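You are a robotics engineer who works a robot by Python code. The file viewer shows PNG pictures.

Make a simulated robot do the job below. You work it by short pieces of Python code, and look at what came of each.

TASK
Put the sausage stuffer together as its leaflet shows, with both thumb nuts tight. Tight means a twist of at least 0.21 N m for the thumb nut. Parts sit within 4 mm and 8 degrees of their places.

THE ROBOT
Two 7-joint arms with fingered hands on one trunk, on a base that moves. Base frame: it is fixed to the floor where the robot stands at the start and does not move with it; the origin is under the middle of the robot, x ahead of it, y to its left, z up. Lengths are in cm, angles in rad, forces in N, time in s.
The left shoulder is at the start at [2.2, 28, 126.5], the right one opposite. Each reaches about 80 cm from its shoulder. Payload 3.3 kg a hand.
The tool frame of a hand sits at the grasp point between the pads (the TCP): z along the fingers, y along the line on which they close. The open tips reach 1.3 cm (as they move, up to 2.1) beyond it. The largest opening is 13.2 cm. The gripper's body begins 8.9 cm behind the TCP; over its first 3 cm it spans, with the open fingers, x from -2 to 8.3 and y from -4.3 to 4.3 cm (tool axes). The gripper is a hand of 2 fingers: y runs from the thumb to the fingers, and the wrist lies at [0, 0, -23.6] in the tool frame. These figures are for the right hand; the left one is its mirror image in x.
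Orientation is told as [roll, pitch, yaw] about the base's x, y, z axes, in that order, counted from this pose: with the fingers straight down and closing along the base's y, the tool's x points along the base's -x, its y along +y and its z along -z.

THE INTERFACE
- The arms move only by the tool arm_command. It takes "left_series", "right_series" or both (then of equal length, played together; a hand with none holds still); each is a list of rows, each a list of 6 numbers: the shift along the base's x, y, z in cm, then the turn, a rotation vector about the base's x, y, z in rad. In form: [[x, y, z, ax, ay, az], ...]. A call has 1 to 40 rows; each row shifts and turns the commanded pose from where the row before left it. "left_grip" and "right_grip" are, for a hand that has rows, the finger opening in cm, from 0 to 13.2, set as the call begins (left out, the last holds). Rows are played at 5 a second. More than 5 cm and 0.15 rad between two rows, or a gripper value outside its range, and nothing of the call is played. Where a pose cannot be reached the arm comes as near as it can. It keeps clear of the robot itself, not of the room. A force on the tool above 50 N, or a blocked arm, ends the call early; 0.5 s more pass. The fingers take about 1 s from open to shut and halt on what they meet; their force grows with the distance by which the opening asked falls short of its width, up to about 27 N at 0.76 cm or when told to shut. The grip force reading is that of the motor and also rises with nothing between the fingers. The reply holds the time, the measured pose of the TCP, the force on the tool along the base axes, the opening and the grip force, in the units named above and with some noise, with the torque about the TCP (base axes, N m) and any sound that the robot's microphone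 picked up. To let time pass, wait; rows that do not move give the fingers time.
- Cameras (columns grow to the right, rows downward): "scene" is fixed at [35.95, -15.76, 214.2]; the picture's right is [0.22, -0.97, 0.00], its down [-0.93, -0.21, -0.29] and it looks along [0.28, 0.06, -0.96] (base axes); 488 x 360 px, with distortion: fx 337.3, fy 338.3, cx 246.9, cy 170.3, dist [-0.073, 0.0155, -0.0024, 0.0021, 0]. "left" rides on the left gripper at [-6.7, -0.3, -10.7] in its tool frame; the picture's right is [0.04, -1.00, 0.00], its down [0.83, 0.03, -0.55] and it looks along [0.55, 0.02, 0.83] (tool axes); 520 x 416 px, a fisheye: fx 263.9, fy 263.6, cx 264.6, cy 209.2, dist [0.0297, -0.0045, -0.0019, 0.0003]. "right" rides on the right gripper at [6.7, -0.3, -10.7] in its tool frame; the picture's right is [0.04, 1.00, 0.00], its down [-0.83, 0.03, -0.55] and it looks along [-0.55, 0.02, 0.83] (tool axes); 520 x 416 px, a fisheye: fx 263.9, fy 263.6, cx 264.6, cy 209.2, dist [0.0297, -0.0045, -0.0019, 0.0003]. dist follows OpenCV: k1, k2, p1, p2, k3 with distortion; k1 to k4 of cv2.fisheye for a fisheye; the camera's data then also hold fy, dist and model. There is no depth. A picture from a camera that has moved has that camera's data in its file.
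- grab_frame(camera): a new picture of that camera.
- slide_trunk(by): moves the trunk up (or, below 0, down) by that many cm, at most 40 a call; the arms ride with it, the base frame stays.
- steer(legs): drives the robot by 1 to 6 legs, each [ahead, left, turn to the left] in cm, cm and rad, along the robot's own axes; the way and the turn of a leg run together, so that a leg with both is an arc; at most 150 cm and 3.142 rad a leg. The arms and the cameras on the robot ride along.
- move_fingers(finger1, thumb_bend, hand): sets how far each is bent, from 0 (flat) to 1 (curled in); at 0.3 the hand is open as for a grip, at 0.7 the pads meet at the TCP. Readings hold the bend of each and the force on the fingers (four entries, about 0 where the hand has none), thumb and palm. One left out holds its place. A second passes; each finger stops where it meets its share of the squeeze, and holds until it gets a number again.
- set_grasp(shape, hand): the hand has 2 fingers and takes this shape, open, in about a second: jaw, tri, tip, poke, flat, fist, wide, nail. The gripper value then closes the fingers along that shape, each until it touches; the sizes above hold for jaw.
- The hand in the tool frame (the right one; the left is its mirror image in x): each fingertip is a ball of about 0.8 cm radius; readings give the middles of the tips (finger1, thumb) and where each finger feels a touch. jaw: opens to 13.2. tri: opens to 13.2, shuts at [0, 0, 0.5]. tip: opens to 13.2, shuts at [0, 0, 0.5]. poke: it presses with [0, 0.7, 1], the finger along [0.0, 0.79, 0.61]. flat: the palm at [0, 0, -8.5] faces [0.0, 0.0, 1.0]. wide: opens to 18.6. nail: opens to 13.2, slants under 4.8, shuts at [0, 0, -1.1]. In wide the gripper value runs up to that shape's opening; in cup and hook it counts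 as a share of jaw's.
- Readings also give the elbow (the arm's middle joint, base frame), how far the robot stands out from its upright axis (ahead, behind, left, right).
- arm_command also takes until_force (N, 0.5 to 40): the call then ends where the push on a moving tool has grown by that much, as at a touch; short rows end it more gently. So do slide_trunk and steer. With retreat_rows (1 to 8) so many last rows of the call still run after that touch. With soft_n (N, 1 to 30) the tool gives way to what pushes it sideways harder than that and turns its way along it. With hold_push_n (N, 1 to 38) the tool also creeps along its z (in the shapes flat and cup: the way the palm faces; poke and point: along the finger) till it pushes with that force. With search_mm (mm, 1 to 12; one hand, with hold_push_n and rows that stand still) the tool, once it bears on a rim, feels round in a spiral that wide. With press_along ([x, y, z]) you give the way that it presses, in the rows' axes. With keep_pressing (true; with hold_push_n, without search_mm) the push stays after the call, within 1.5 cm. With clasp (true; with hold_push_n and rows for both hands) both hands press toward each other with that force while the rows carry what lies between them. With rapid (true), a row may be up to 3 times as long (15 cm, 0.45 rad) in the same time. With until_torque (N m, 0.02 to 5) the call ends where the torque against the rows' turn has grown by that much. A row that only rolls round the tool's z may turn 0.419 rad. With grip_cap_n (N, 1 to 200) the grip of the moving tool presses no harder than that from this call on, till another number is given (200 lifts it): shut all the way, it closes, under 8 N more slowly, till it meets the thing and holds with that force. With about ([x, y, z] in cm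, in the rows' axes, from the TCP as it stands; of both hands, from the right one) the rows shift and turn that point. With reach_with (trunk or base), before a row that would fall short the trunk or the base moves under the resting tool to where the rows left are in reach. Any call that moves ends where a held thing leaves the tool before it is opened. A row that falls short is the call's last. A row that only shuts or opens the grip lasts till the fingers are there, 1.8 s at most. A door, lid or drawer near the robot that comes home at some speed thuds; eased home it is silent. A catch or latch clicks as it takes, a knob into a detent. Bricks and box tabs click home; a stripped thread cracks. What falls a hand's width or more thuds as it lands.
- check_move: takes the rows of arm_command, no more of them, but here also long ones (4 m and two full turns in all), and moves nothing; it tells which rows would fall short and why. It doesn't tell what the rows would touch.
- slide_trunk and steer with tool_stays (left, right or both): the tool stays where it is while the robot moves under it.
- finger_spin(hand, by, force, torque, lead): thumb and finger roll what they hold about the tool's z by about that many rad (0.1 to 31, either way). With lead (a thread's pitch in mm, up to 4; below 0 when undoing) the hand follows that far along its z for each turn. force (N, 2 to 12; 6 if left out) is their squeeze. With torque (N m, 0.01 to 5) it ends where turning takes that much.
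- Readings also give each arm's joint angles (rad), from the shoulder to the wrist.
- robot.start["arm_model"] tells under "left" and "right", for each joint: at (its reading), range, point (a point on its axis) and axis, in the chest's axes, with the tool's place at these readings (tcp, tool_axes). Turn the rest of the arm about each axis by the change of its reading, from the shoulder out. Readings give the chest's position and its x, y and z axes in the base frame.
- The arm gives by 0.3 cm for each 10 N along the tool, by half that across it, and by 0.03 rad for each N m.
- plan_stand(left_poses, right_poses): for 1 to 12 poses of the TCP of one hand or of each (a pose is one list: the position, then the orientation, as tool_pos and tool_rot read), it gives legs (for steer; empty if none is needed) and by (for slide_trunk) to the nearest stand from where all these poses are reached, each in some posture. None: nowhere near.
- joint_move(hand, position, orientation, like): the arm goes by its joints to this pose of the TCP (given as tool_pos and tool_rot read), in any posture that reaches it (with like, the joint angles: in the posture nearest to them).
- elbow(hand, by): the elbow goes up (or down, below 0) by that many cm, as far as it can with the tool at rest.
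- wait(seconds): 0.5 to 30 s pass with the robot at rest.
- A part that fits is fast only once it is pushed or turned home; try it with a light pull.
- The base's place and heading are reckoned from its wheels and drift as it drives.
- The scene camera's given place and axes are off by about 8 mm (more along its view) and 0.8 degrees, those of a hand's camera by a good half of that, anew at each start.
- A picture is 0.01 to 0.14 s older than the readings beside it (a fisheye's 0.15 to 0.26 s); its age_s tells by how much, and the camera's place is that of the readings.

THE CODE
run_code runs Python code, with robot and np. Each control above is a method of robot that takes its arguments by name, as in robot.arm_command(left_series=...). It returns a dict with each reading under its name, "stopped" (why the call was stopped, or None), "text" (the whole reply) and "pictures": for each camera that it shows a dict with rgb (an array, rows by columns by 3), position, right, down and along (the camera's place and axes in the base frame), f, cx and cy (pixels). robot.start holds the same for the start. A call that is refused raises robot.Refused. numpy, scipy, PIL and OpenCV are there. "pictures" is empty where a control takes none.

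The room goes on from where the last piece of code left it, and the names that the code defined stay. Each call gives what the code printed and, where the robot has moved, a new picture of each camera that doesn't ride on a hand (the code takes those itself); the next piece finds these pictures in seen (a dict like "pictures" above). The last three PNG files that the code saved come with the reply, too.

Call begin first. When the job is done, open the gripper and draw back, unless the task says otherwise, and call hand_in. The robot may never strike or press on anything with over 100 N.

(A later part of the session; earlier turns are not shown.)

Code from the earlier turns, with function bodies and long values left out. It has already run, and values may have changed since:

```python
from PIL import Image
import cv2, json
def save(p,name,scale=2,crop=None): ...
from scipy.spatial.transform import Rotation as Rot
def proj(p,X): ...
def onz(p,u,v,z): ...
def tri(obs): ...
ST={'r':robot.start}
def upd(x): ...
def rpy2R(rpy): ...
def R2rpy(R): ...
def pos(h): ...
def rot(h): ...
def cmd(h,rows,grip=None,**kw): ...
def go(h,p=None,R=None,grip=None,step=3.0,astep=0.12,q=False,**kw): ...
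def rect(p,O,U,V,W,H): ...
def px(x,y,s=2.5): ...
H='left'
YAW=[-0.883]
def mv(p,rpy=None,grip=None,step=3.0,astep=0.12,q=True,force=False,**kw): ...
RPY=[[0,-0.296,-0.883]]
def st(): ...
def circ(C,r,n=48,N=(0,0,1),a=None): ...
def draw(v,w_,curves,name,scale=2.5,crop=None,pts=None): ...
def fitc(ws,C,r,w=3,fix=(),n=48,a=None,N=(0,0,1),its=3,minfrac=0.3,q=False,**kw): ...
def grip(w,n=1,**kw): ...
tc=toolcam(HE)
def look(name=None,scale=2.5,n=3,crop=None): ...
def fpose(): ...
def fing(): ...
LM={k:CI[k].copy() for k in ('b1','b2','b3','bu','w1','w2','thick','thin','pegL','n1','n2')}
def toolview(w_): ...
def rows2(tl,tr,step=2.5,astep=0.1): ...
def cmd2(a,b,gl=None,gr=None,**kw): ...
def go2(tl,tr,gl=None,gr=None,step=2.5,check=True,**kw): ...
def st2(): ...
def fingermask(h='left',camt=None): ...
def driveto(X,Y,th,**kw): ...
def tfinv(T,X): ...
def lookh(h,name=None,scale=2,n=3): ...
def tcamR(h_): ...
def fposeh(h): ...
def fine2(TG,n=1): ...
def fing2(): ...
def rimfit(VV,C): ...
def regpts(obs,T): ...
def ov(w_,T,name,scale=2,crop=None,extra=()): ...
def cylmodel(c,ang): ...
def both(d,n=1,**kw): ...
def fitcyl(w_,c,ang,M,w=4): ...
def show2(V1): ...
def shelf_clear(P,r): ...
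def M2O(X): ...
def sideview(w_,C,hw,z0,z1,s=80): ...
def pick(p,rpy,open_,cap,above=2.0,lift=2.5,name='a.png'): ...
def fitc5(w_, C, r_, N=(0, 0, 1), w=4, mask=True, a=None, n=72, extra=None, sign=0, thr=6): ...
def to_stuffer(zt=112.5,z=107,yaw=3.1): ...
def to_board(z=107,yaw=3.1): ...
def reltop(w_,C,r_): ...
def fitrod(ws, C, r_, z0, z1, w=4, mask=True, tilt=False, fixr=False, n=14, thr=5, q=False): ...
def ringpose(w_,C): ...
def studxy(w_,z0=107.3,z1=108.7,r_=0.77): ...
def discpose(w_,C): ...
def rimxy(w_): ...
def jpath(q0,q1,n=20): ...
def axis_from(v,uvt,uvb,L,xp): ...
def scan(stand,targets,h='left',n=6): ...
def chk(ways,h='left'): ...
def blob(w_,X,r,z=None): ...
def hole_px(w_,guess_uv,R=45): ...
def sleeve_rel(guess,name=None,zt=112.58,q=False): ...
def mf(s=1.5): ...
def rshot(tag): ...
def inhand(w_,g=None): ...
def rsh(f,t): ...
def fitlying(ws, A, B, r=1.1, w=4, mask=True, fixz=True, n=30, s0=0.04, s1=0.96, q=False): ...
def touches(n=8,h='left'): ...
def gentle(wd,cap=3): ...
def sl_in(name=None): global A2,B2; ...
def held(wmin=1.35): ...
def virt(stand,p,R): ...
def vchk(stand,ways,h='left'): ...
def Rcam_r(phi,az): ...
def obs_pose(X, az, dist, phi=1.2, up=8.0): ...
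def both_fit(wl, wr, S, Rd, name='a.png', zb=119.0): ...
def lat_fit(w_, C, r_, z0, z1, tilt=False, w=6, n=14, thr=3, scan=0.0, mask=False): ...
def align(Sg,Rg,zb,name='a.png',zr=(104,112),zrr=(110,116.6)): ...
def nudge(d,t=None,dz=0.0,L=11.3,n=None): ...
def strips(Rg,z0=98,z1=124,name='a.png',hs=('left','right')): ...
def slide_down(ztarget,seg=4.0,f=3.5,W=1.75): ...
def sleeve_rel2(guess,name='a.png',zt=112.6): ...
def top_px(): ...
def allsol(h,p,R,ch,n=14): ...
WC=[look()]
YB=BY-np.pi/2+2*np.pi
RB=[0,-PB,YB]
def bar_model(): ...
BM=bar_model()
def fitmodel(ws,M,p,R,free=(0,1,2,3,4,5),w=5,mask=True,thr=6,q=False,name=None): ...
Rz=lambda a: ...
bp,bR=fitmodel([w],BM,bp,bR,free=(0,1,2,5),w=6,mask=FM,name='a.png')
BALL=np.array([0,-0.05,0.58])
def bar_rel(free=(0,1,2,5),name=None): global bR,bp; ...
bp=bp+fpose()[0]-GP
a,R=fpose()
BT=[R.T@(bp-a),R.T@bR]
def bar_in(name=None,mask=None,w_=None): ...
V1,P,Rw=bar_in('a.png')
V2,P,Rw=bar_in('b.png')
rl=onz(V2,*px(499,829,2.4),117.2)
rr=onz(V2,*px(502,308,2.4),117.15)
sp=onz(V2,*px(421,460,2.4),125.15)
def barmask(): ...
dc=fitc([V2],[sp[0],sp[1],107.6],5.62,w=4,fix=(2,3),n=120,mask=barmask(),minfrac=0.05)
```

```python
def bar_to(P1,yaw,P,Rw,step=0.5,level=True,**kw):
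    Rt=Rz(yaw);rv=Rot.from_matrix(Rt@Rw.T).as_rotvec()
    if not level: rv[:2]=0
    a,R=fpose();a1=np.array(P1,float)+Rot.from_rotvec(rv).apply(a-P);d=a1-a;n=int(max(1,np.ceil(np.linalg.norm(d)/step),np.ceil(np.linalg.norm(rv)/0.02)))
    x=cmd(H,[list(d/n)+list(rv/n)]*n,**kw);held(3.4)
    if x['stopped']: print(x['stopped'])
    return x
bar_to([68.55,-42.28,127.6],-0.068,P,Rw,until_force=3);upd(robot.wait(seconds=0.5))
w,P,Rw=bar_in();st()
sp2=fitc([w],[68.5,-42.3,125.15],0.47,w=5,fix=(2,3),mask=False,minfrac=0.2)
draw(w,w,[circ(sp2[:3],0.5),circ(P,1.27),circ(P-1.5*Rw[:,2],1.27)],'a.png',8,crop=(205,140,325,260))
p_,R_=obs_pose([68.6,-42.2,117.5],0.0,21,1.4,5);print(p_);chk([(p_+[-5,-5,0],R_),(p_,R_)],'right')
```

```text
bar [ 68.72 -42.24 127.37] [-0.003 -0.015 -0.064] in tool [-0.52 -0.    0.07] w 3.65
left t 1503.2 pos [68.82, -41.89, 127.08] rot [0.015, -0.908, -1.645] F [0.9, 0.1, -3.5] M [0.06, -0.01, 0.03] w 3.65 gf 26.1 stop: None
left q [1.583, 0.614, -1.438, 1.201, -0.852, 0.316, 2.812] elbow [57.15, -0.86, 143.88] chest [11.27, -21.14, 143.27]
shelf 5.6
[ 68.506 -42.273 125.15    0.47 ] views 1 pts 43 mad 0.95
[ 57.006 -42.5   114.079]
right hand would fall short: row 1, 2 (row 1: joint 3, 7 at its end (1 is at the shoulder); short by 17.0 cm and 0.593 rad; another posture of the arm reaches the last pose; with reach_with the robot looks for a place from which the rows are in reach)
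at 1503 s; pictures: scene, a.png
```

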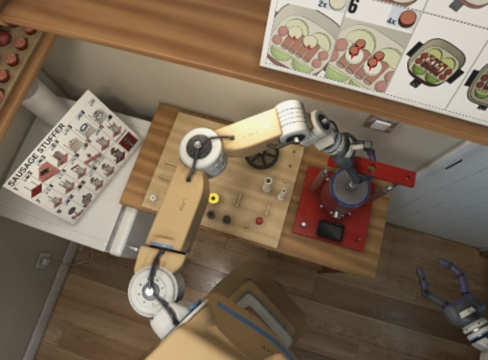

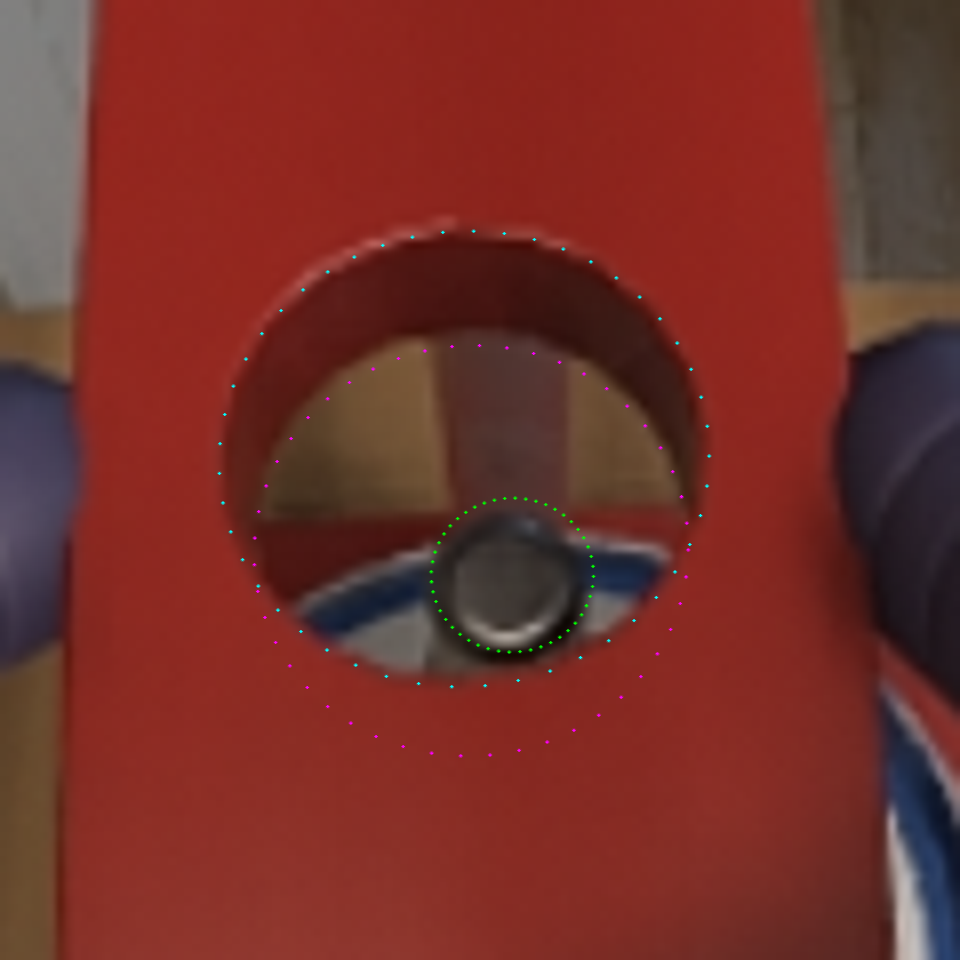

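```python
bar_to([68.58,-42.22,119.7],-0.068,P,Rw,step=0.4,until_force=3);upd(robot.wait(seconds=0.5))
w,P,Rw=bar_in('a.png');st()
print([l for l in ST['r']['text'].split('\n') if 'allow' in l])
def Rlow(phi,az): return rpy2R([0,-phi,az])   # right hand, camera below
def obs_low(X,az,dist,phi,up):
    R_=Rlow(phi,az);c=np.array(X,float)+[-dist*np.cos(az),-dist*np.sin(az),up];return c-R_@[6.7,-0.3,-10.7],R_
p_,R_=obs_low([68.6,-42.2,117.5],0.0,24,0.9,4);print(p_)
pr=pos('right');R0=rot('right')
for sg in (1,-1):
    R1=R0@Rz(sg*1.5);R2=R0@Rz(sg*3.0)
    chk([(pr,R1),(pr,R2),(p_+[-6,-8,0],R_),(p_,R_)],'right')
```

```text
bar [ 68.54 -42.39 119.87] [ 0.003  0.007 -0.067] in tool [-0.54  0.    0.1 ] w 3.65
left t 1508.7 pos [68.66, -41.97, 119.49] rot [-0.006, -0.908, -1.632] F [-0.1, -0.3, -2.4] M [0.0, -0.01, 0.0] w 3.65 gf 25.8 stop: None
left q [1.419, 0.599, -1.44, 1.161, -0.745, 0.291, 2.721] elbow [56.96, -1.06, 139.85] chest [11.27, -21.15, 143.27]
shelf 12.8
[]
[ 57.146 -41.9   120.097]
every row is in reach
right hand would fall short: row 1, 2, 3, 4 (row 1: joint 3, 7 at its end (1 is at the shoulder); short by 0.1 cm and 1.484 rad; another posture of the arm reaches the last pose; with reach_with the robot looks for a place from which the rows are in reach)
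at 1509 s; pictures: scene, a.png
```

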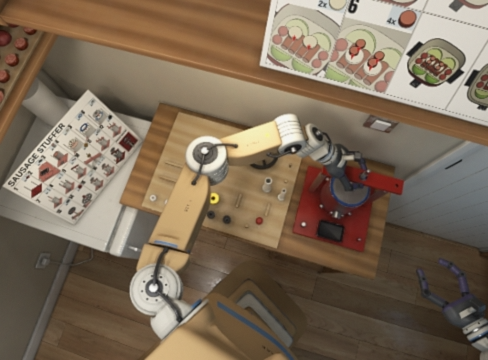

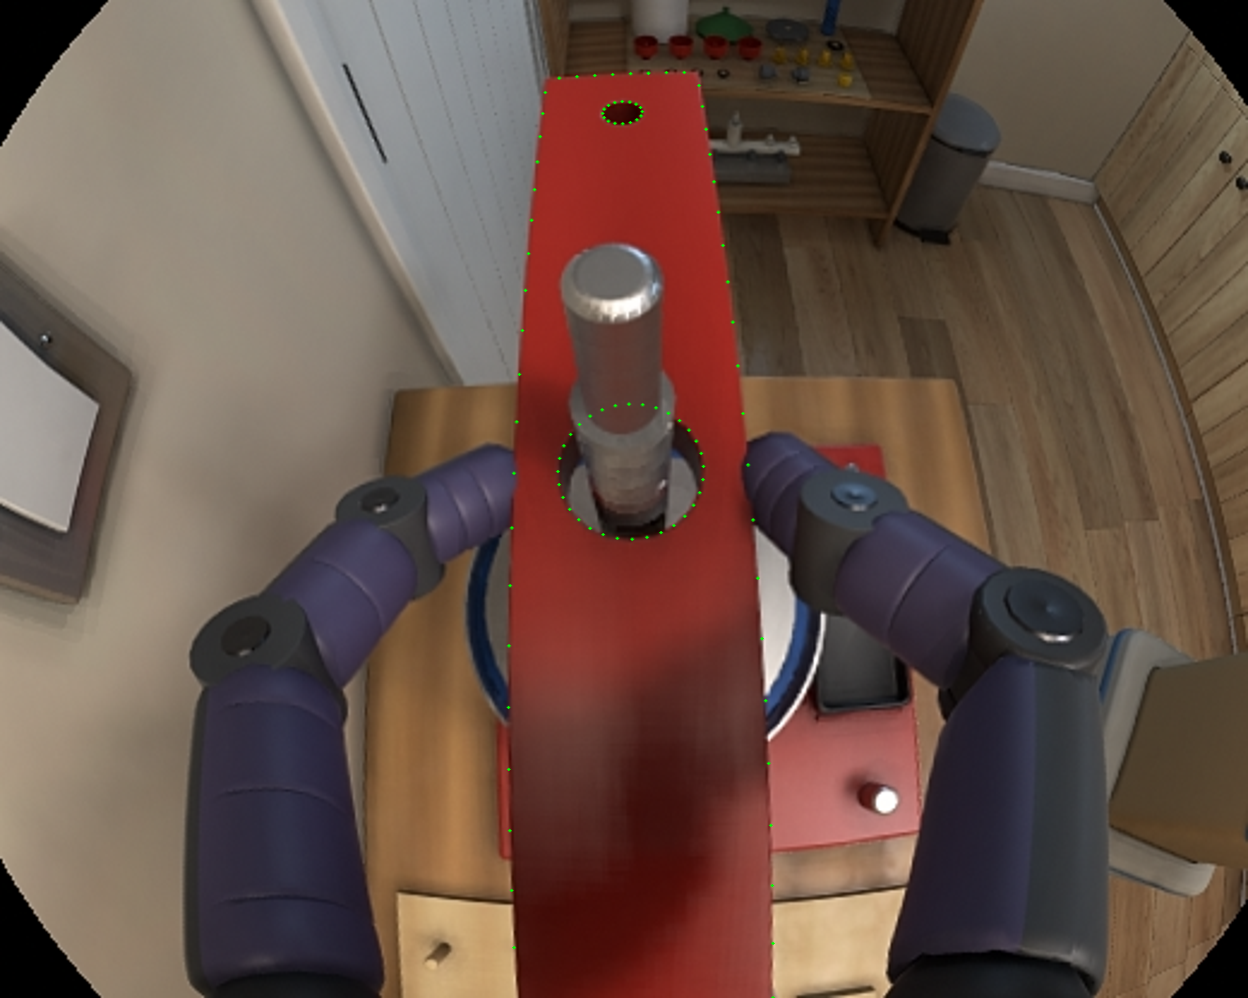

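```python
p_,R_=obs_low([68.6,-42.2,117.5],-0.068,25,0.9,4.5)
go('right',pr,R0@Rz(1.5),grip=13,astep=0.14,q=True);go('right',pr,R0@Rz(3.0),astep=0.14,q=True)
go('right',p_+[-6,-8,0],R_,until_force=4,q=True);go('right',p_,R_,until_force=4)
upd(robot.wait(seconds=0.5));wr=lookh('right','a.png',2.5);w,P,Rw=bar_in()
```

```text
right t 1525.6 pos [55.72, -40.94, 120.5] rot [-0.003, -0.898, -0.067] F [0.4, -1.1, 0.3] M [0.01, 0.0, 0.0] w 13.01 gf 0.2 stop: None
bar [ 68.64 -42.17 119.84] [ 0.003  0.    -0.07 ] in tool [-0.53  0.02  0.1 ] w 3.67
at 1527 s; pictures: scene, a.png
```

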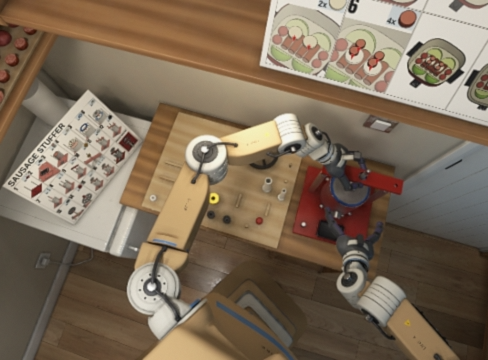

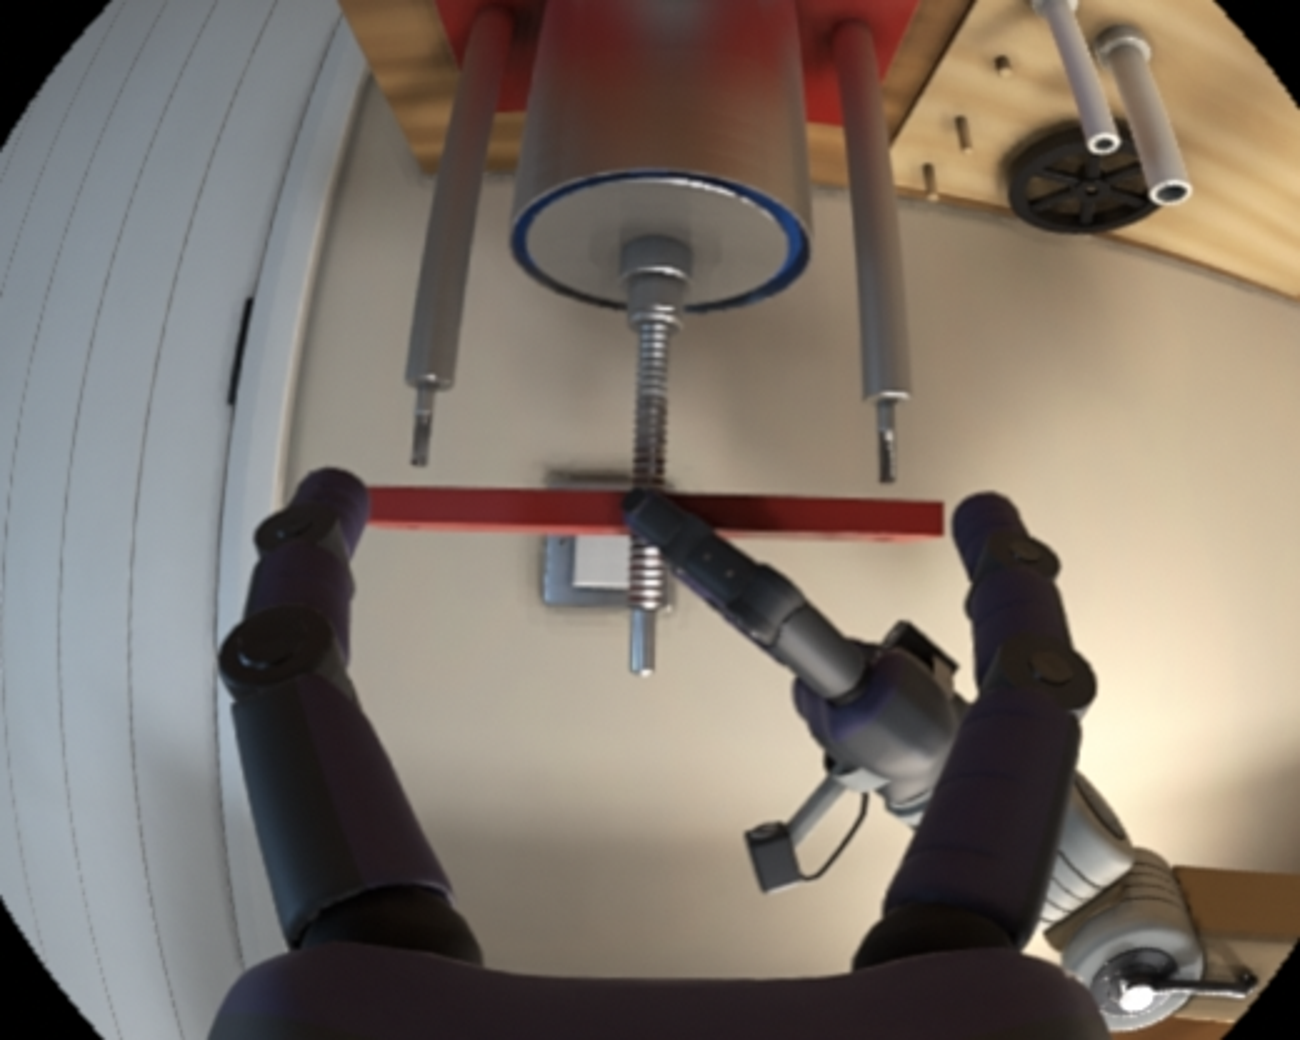

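```python
go('right',pos('right')+[0,0,3.5],None,until_force=4,q=True)
bar_to([68.65,-42.12,119.25],-0.068,P,Rw,step=0.3,until_force=3);upd(robot.wait(seconds=0.5));w,P,Rw=bar_in()
def front(name='a.png',z0=112.5,z1=121):
    wr=lookh('right');C=np.array([68.65,-42.12,0]);u=np.array([np.sin(0.068),np.cos(0.068),0]);ims=[]
    for c in (9.81,0,-9.81):
        O=C+(c+2.5)*u+[0,0,z1];im=rect(wr,O,-5*u,[0,0,z0-z1],450,int((z1-z0)*90)).copy()
        im=np.clip(255*(im/200.)**0.7,0,255).astype(np.uint8)
        for y_ in range(0,im.shape[0],45): cv2.line(im,(225,y_),(225,y_+5),(0,255,255))
        ims.append(im)
    Image.fromarray(np.hstack(ims)).save(name);return wr
wr=front()
dc=fitc([w],[68.6,-42.29,107.6],5.62,w=4,fix=(2,3),n=160,mask=barmask(),minfrac=0.03)
rm=fitc([w],[68.6,-42.29,107.74],6.62,w=3,fix=(2,3),n=160,mask=barmask(),minfrac=0.03)
s_=lat_fit(w,[68.5,-42.3],0.5,122.7,124.6,scan=0.4);print(s_)
draw(w,w,[circ(dc[:3],5.62),circ(rm[:3],6.62)],'b.png',5,crop=(170,160,370,330))
```

```text
bar [ 68.44 -42.22 119.38] [ 0.004  0.007 -0.07 ] in tool [-0.53  0.03  0.09] w 3.67
[ 68.58  -42.168 107.6     5.62 ] views 1 pts 28 mad 0.15
[ 68.388 -42.455 107.74    6.62 ] views 1 pts 28 mad 0.53
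(array([ 68.539, -42.3  ]), array([1.   , 0.009]), np.float64(0.0), np.float64(0.009246258874470732), 24, np.float64(0.07337197062473758))
at 1532 s; pictures: scene, a.png, b.png
```

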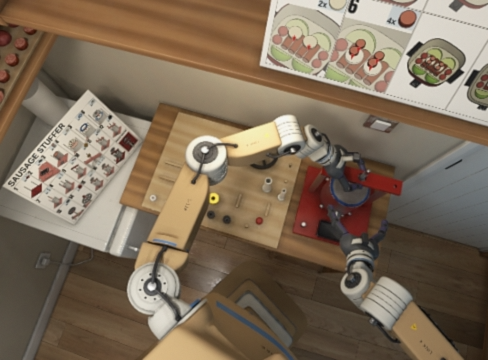

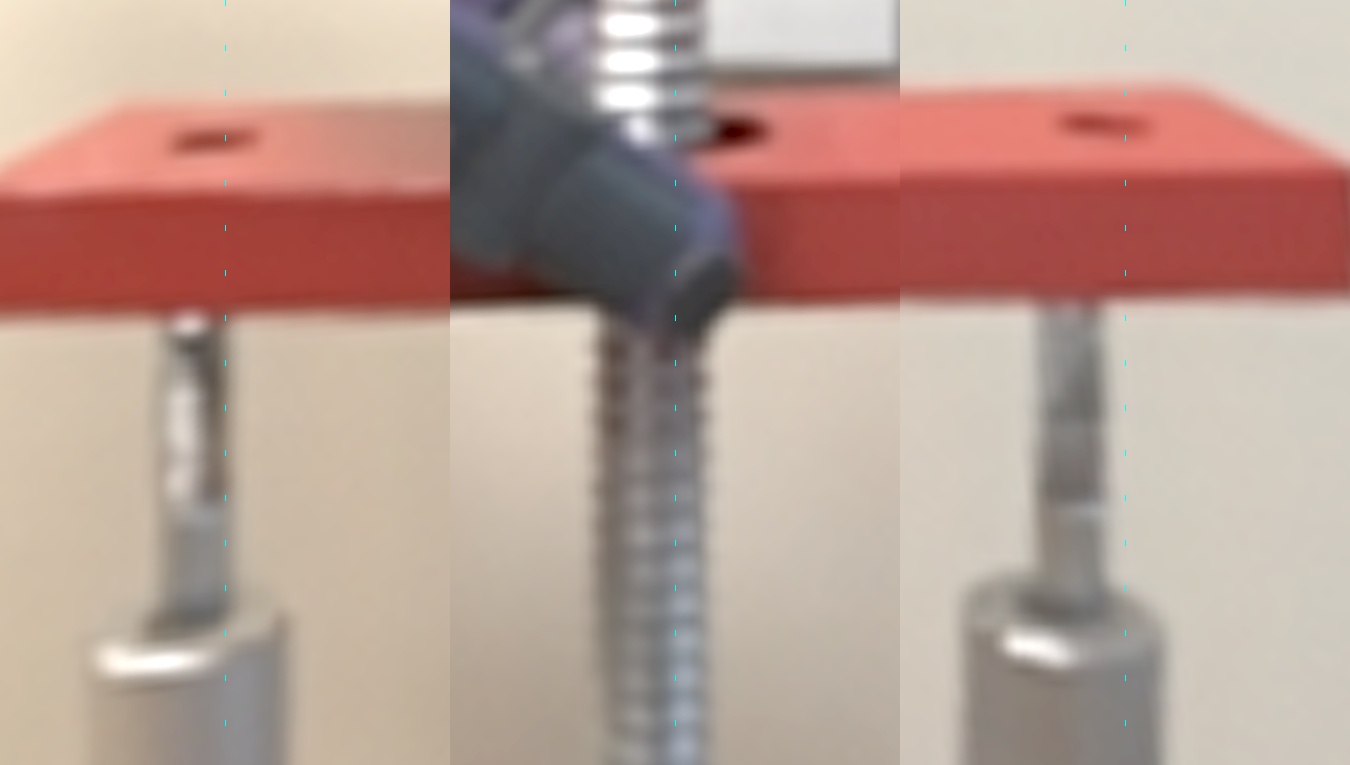

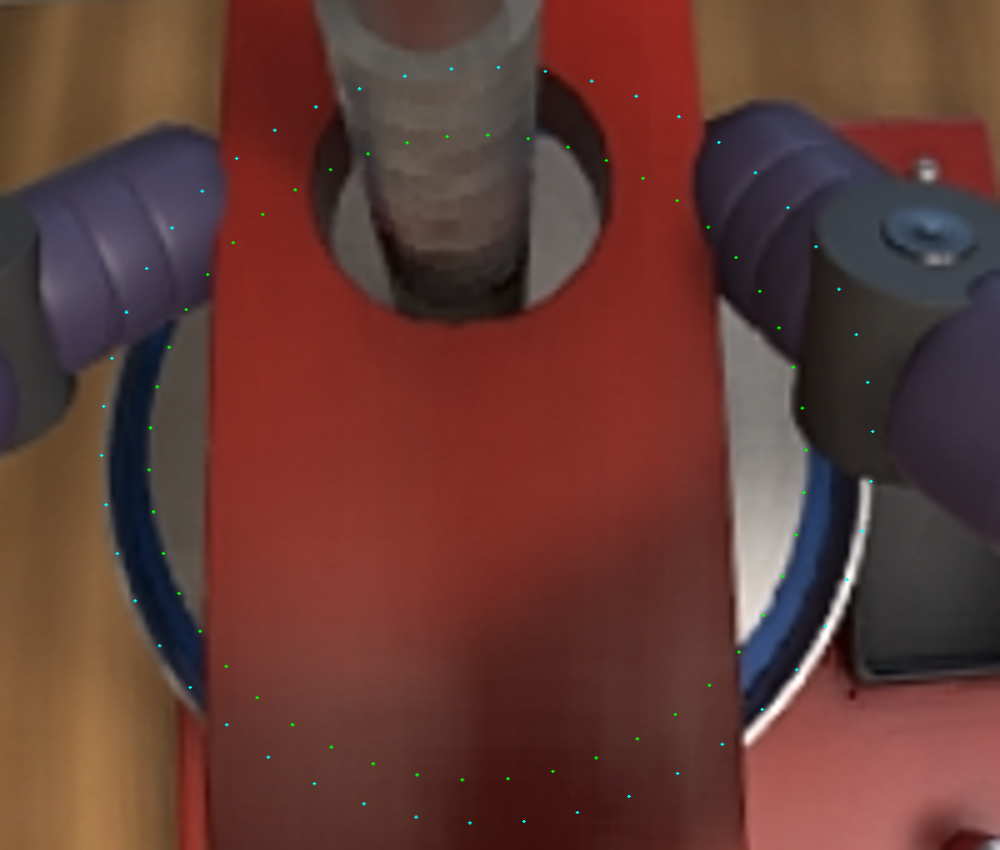

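```python
cmd(H,[[0.11,0.145,-0.15,0,0,0]]*2);upd(robot.wait(seconds=0.5));w,P,Rw=bar_in();wr=front()
dc=fitc([w],[68.6,-42.2,107.6],5.62,w=4,fix=(2,3),n=160,mask=barmask(),minfrac=0.03)
s_=lat_fit(w,[68.5,-42.3],0.5,122.7,124.6,scan=0.4);print(s_[0])
```

```text
bar [ 68.76 -41.98 119.06] [ 0.004  0.011 -0.07 ] in tool [-0.53  0.02  0.09] w 3.67
[ 68.65  -42.141 107.6     5.62 ] views 1 pts 23 mad 0.17
[ 68.581 -42.305]
at 1534 s; pictures: scene, a.png
```

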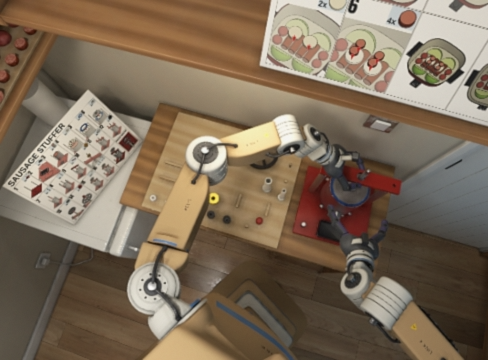

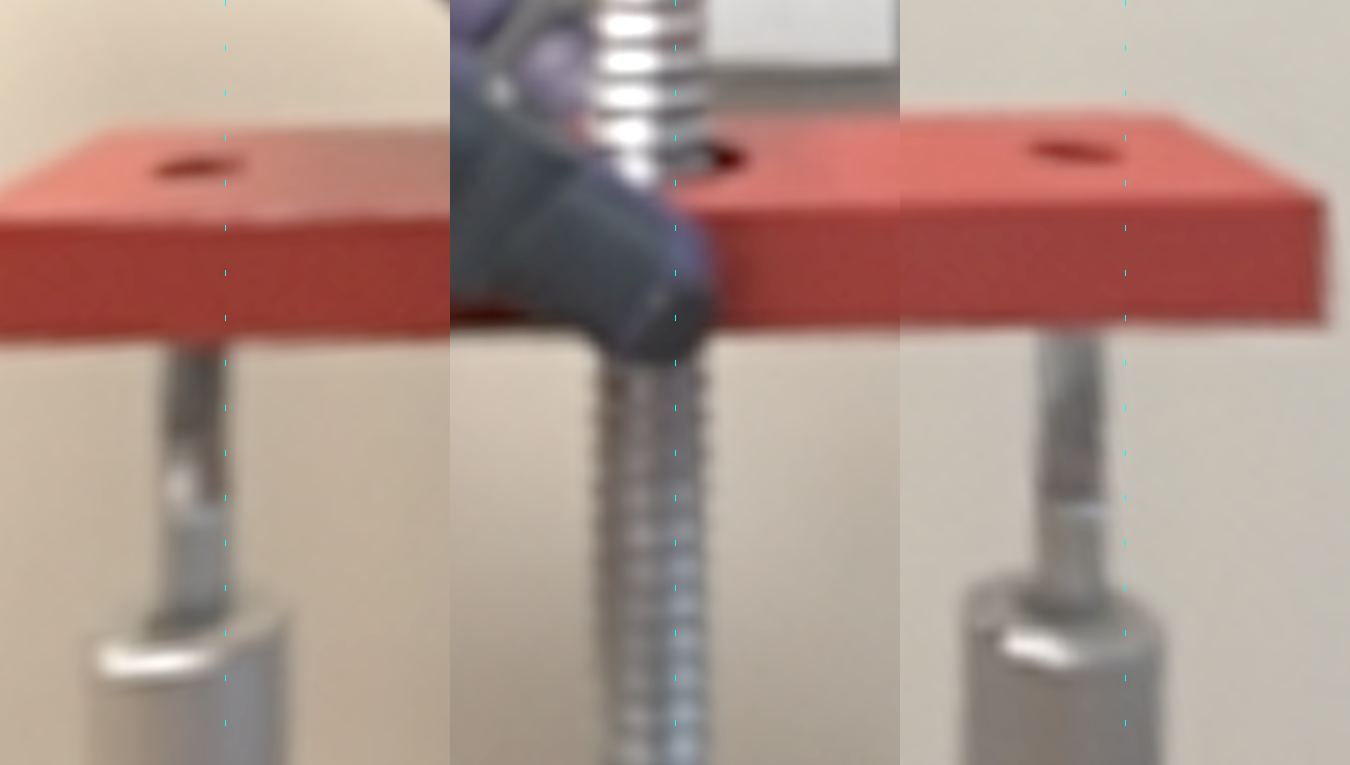

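```python
x=cmd(H,[[-0.015,0.03,-0.15,0,0,0]]*2+[[0,0,-0.15,0,0,0]]*6,until_force=2.5);print(x['stopped']);mf(0.7);w,P,Rw=bar_in();wr=front()
```

```text
None
F [-0.02, 0.11, -3.57] ff 24.3 24.4 w 3.67 z [68.77, -41.53, 117.53] [[0.03, 2.13, 0.5], [-0.05, -2.15, 0.5]]
bar [ 68.8  -41.88 117.88] [-0.006  0.018 -0.071] in tool [-0.56  0.03  0.06] w 3.67
at 1538 s; pictures: scene, a.png
```

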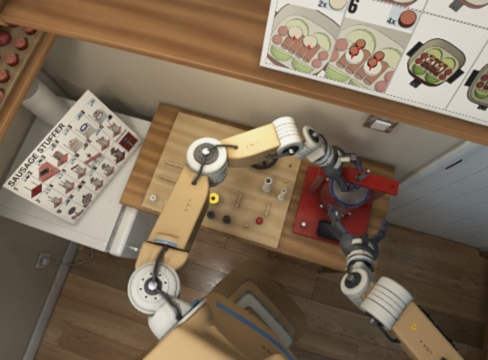

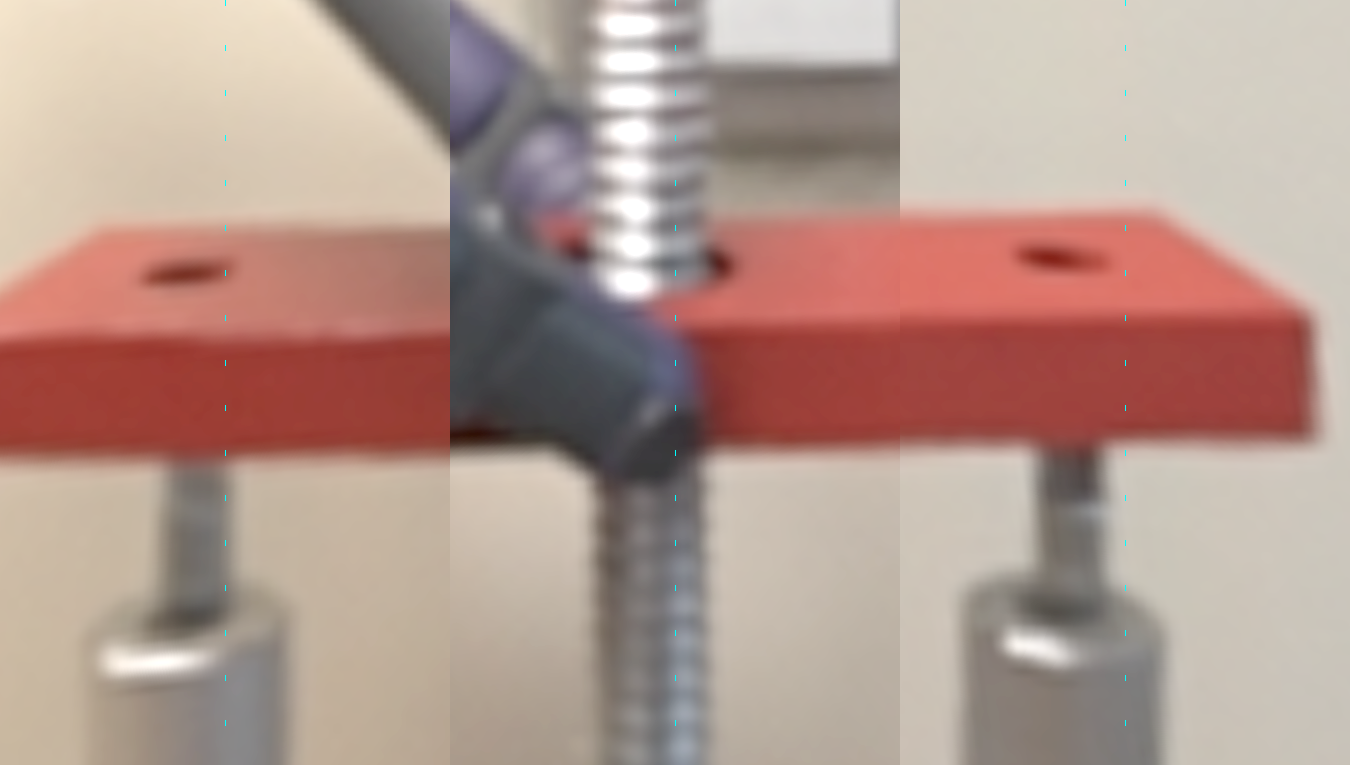

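```python
x=cmd(H,[[-0.02,-0.02,-0.2,0,0,0]]*3+[[0,0,-0.2,0,0,0]]*14,until_force=4);print(x['stopped']);mf(0.7);w,P,Rw=bar_in();wr=front();save(wr,'b.png',2)
```

```text
stopped in row 16 (left hand): the force on the tool changed by as much as was asked; the commanded pose now lies on the row's line, as far along as the tool got
F [0.65, -0.23, -2.24] ff 25.7 24.7 w 3.67 z [68.8, -41.55, 115.06] [[0.01, 2.14, 0.56], [-0.01, -2.01, 0.42]]
bar [ 68.68 -41.91 115.39] [-0.002  0.001 -0.067] in tool [-0.57  0.04  0.04] w 3.67
at 1543 s; pictures: scene, a.png, b.png
```

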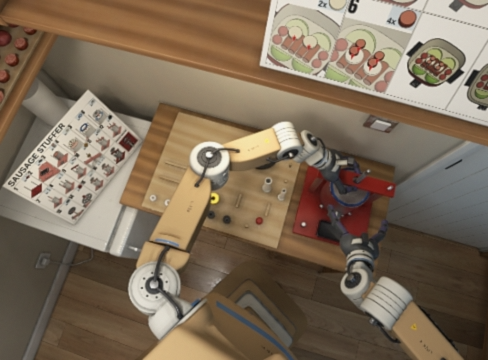

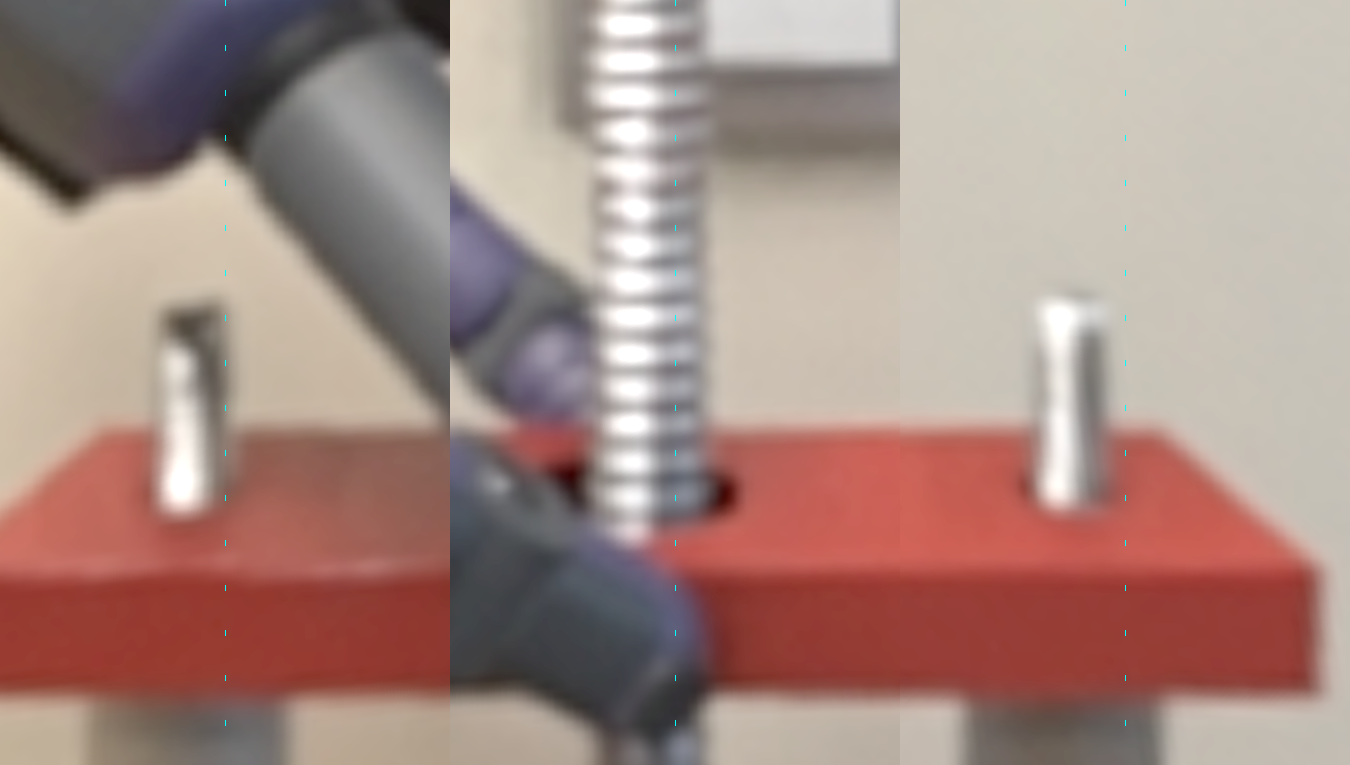

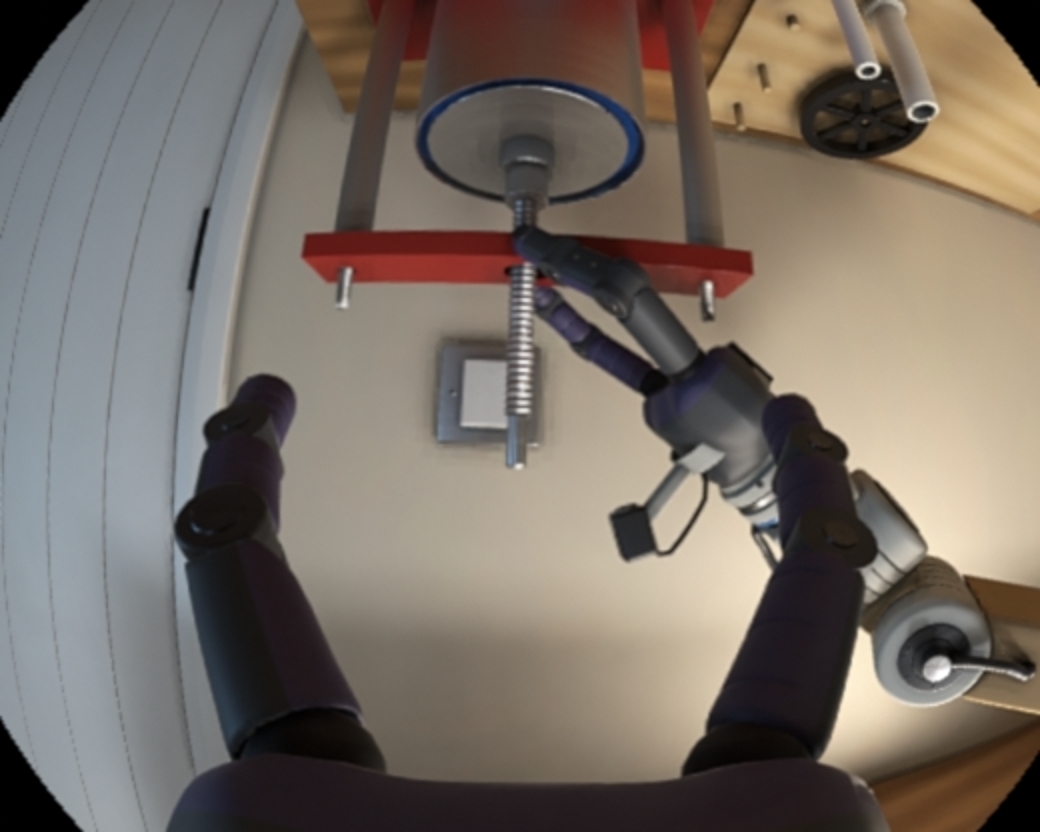

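```python
grip(4.3,2);grip(5.4,2);fing()
dv=-5*rot(H)[:,2]+[0,0,2.5]
x=cmd(H,[list(dv/6)+[0,0,0]]*6,until_force=3);print(x['stopped'])
go('right',pos('right')+[-8,-4,0],None,q=True)
upd(robot.wait(seconds=0.5));VB=look('b.png',2)
e=R2rpy(rot(H));YAW[0]=e[2]+2*np.pi;RPY[0]=[e[0],e[1],YAW[0]]
mv([62,-24,122],RB,until_force=4)
x=upd(robot.slide_trunk(by=-5))
BU=M2O(LM['bu']);print(BU)
mv([BU[0],BU[1]+0.3,104],RB,until_force=4);st();upd(robot.wait(seconds=0.5));U1=look('a.png',2)
```

```text
w 5.49 gf 0.0 tips [[0.04, 3.54, 0.52], [0.01, -3.59, 0.4]] ff [0.1, 0.1, 0.0, 0.0, 0.0, 0.0] F [0.5, -1.0, 0.0] M [0.01, 0.0, 0.0] []
None
[58.214  2.087 93.28 ]
left t 1571.2 pos [58.25, 2.3, 103.62] rot [-0.007, -0.868, -1.65] F [0.3, -0.9, -0.2] M [0.0, -0.03, 0.01] w 5.49 gf 0.0 stop: None
left q [0.215, 1.737, -1.199, 1.681, -0.007, 0.773, 2.363] elbow [44.74, 25.28, 141.54] chest [11.19, -20.57, 138.87]
shelf 18.5
at 1572 s; pictures: scene, b.png, a.png
```

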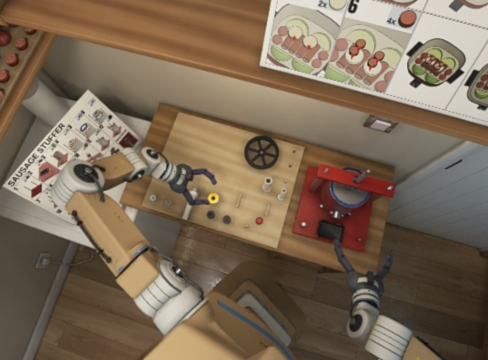

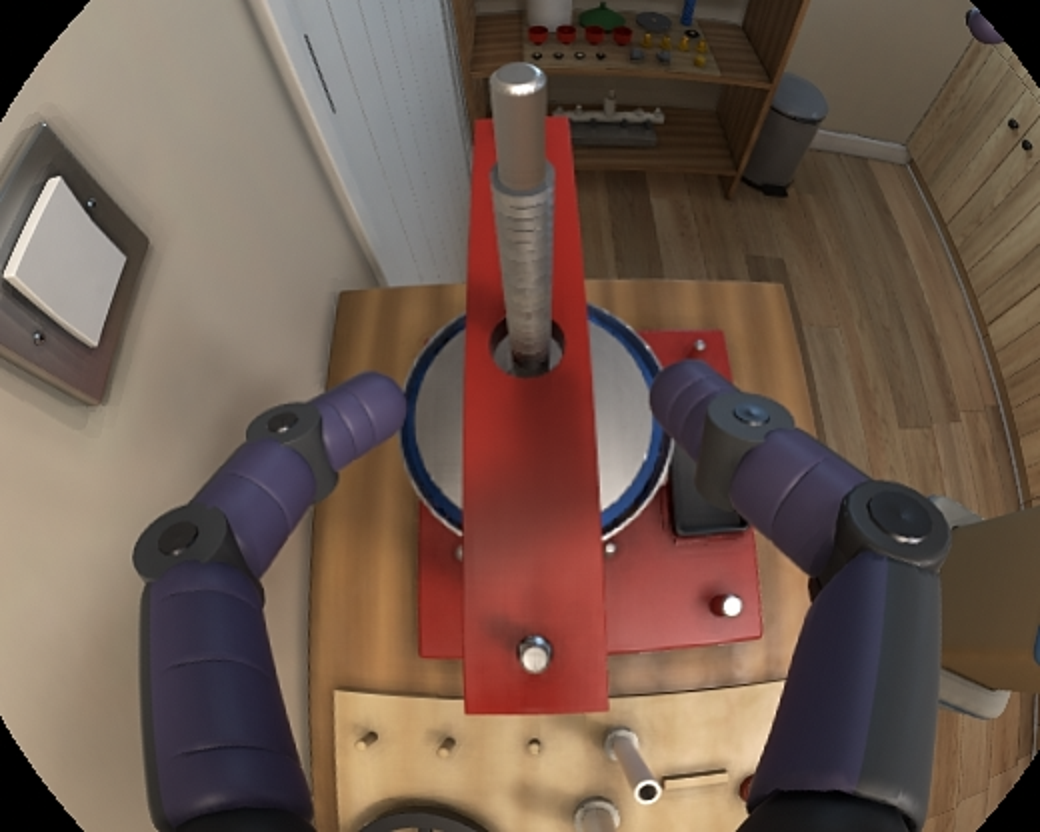

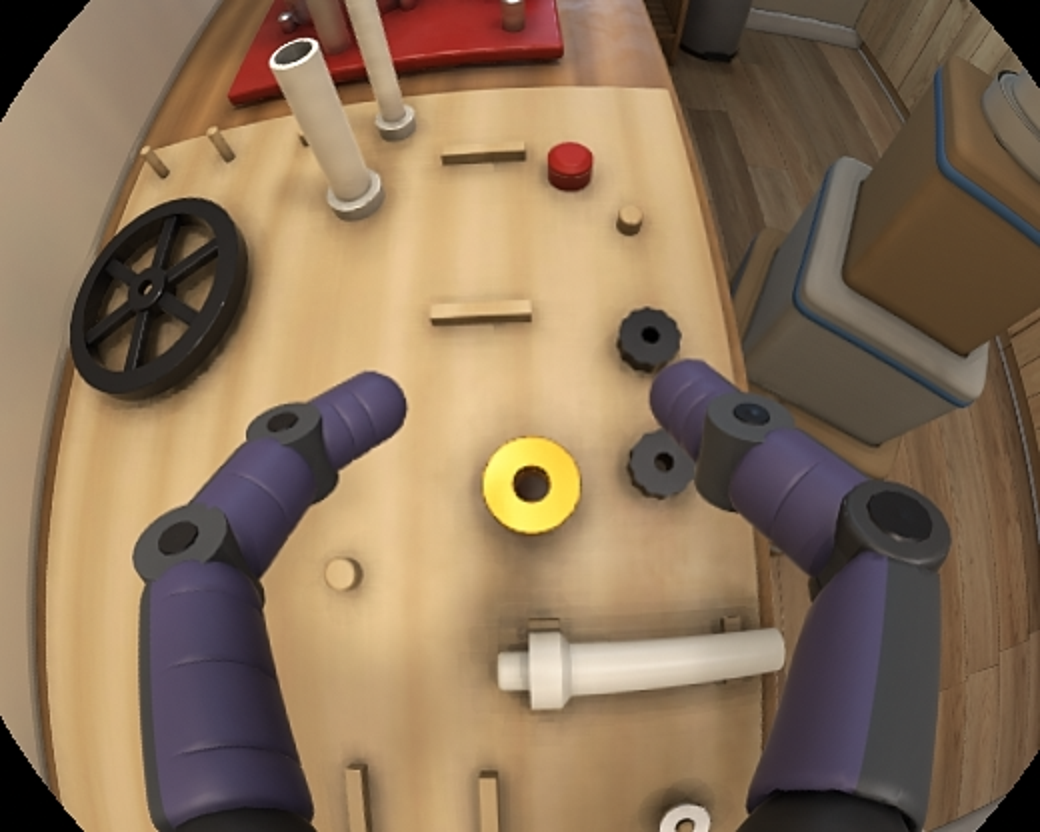

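```python
FM=fingermask()
bu=fitc([U1],BU,0.76,w=5,fix=(2,),mask=FM);bo=fitc([U1],bu[:3],1.92,w=3,fix=(2,),mask=FM)
ims=[]
for w_ in (WC[1],WC[2],wr if False else WC[0]):
    c=fitc([w_],BU,0.76,w=6,fix=(2,3),mask=False,q=True);ims.append(sideview(w_,c,2.6,88.5,95,s=90))
Image.fromarray(np.hstack(ims)).save('a.png')
w_=WC[1];c=fitc([w_],BU,0.76,w=6,fix=(2,3),mask=False,q=True)
draw(w_,w_,[circ(c[:3],1.92),circ(c[:3]-[0,0,1.0],1.92),circ(c[:3]-[0,0,1.4],1.92),circ([c[0],c[1],90.72],1.2)],'b.png',11,crop=(35,100,115,180))
```

```text
[58.304  2.046 93.28   0.759] views 1 pts 48 mad 0.13
[58.312  2.064 93.28   1.941] views 1 pts 48 mad 0.13
at 1572 s; pictures: a.png, b.png
```

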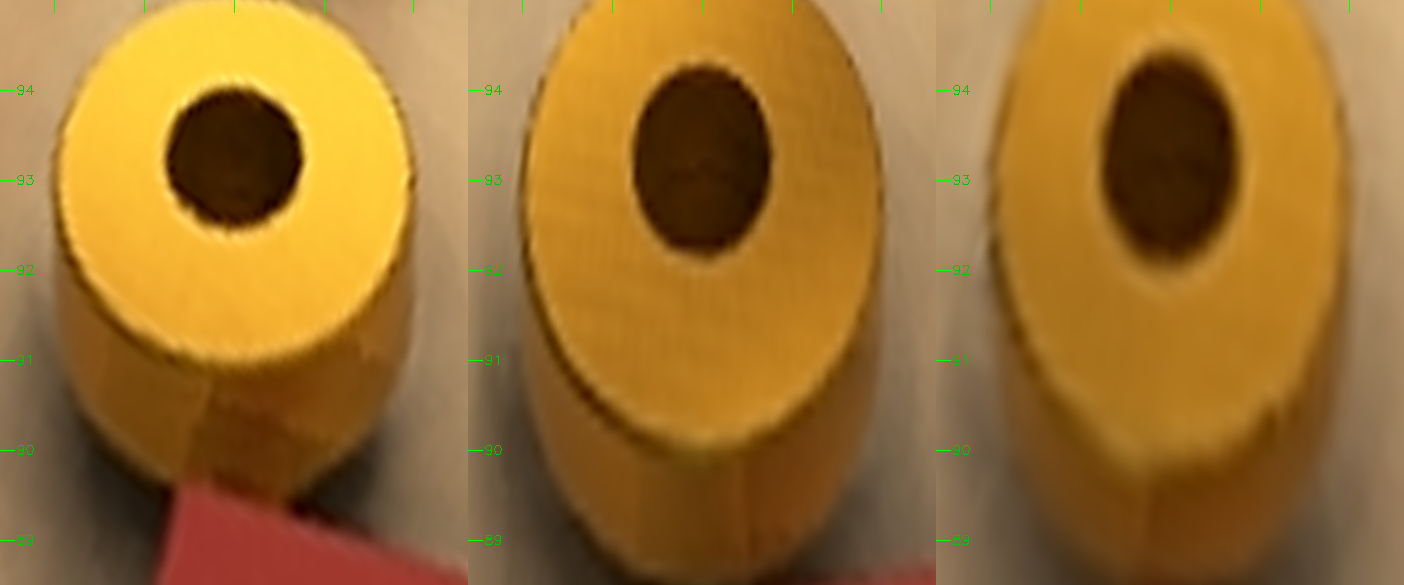

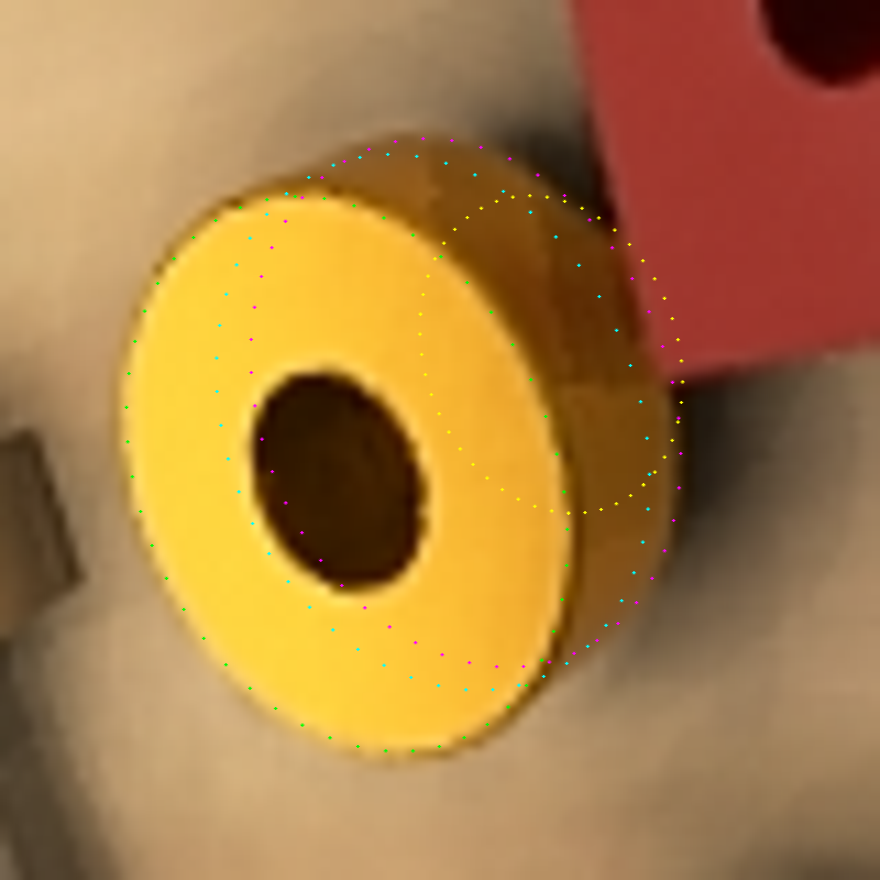

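```python
def ringmodel(*rs,n=32,z=0):
    a=np.linspace(0,2*np.pi,n,endpoint=False);P=[];T_=[]
    for r_ in rs:
        zz=0
        if isinstance(r_,tuple): r_,zz=r_
        P.append(np.c_[r_*np.cos(a),r_*np.sin(a),0*a+zz]);T_.append(np.c_[-np.sin(a),np.cos(a),0*a])
    return np.vstack(P),np.vstack(T_)
OB={}
def obj_rel(free=(0,1,2),name=None,w=6):
    w_=look();OB['p'],OB['R']=fitmodel([w_],OB['M'],OB['p'],OB['R'],free=free,w=w,mask=fingermask(),q=True)
    a,R=fpose();rel=a+R@BALL-OB['p'];print('obj',OB['p'].round(2),Rot.from_matrix(OB['R']).as_euler('xyz').round(3),'balls rel',rel.round(2))
    if name: draw(w_,w_,[OB['p']+OB['M'][0]@OB['R'].T],name,4,crop=(130,100,400,320))
    return rel
def approach(depth,rpy,free=(0,1,2),tol=0.08,above=2.5,name='a.png'):
    R_=rpy2R(rpy);tg=OB['p']+[0,0,-depth]-R_@BALL
    mv(tg+[0,0,above],rpy,step=1.5,until_force=3);upd(robot.wait(seconds=0.5));rel=obj_rel(free)
    d=np.array([0,0,-depth])-rel;n=int(np.ceil(abs(d[2])/0.4));x=cmd(H,[list(d/n)+[0,0,0]]*n,until_force=3)
    if x['stopped']: print(x['stopped'],x['left_finger forces'])
    rel=obj_rel(free,name)
    for k in range(3):
        e=np.array([0,0,-depth])-rel
        if np.linalg.norm(e[:2])<tol and abs(e[2])<0.13: break
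        cmd(H,[list(e*0.8)+[0,0,0]],until_force=4);rel=obj_rel(free,name)
    return rel
OB.update(M=ringmodel(0.76,1.94),p=np.array([58.31,2.05,93.28]),R=np.eye(3))
grip(5.0,1);approach(0.65,RB)
gentle(3.95);touches(6);obj_rel(name='a.png')
```

```text
obj [58.21  2.07 93.34] [0. 0. 0.] balls rel [ 0.08 -0.05  1.92]
obj [58.31  2.12 93.41] [0. 0. 0.] balls rel [-0.08  0.07 -0.71]
obj [58.32  2.17 93.32] [0. 0. 0.] balls rel [ 0.02 -0.03 -0.69]
touch [[-0.12, 1.92, 0.6], [0.07, -2.0, 0.28]] tips [[0.05, 2.52, 0.58], [-0.04, -2.75, 0.49]] w 3.82 ff 2.4 2.5 F [-0.15, -0.06, 0.01]
obj [58.31  2.19 93.32] [0. 0. 0.] balls rel [ 0.02 -0.04 -0.7 ]
at 1589 s; pictures: scene, a.png
```

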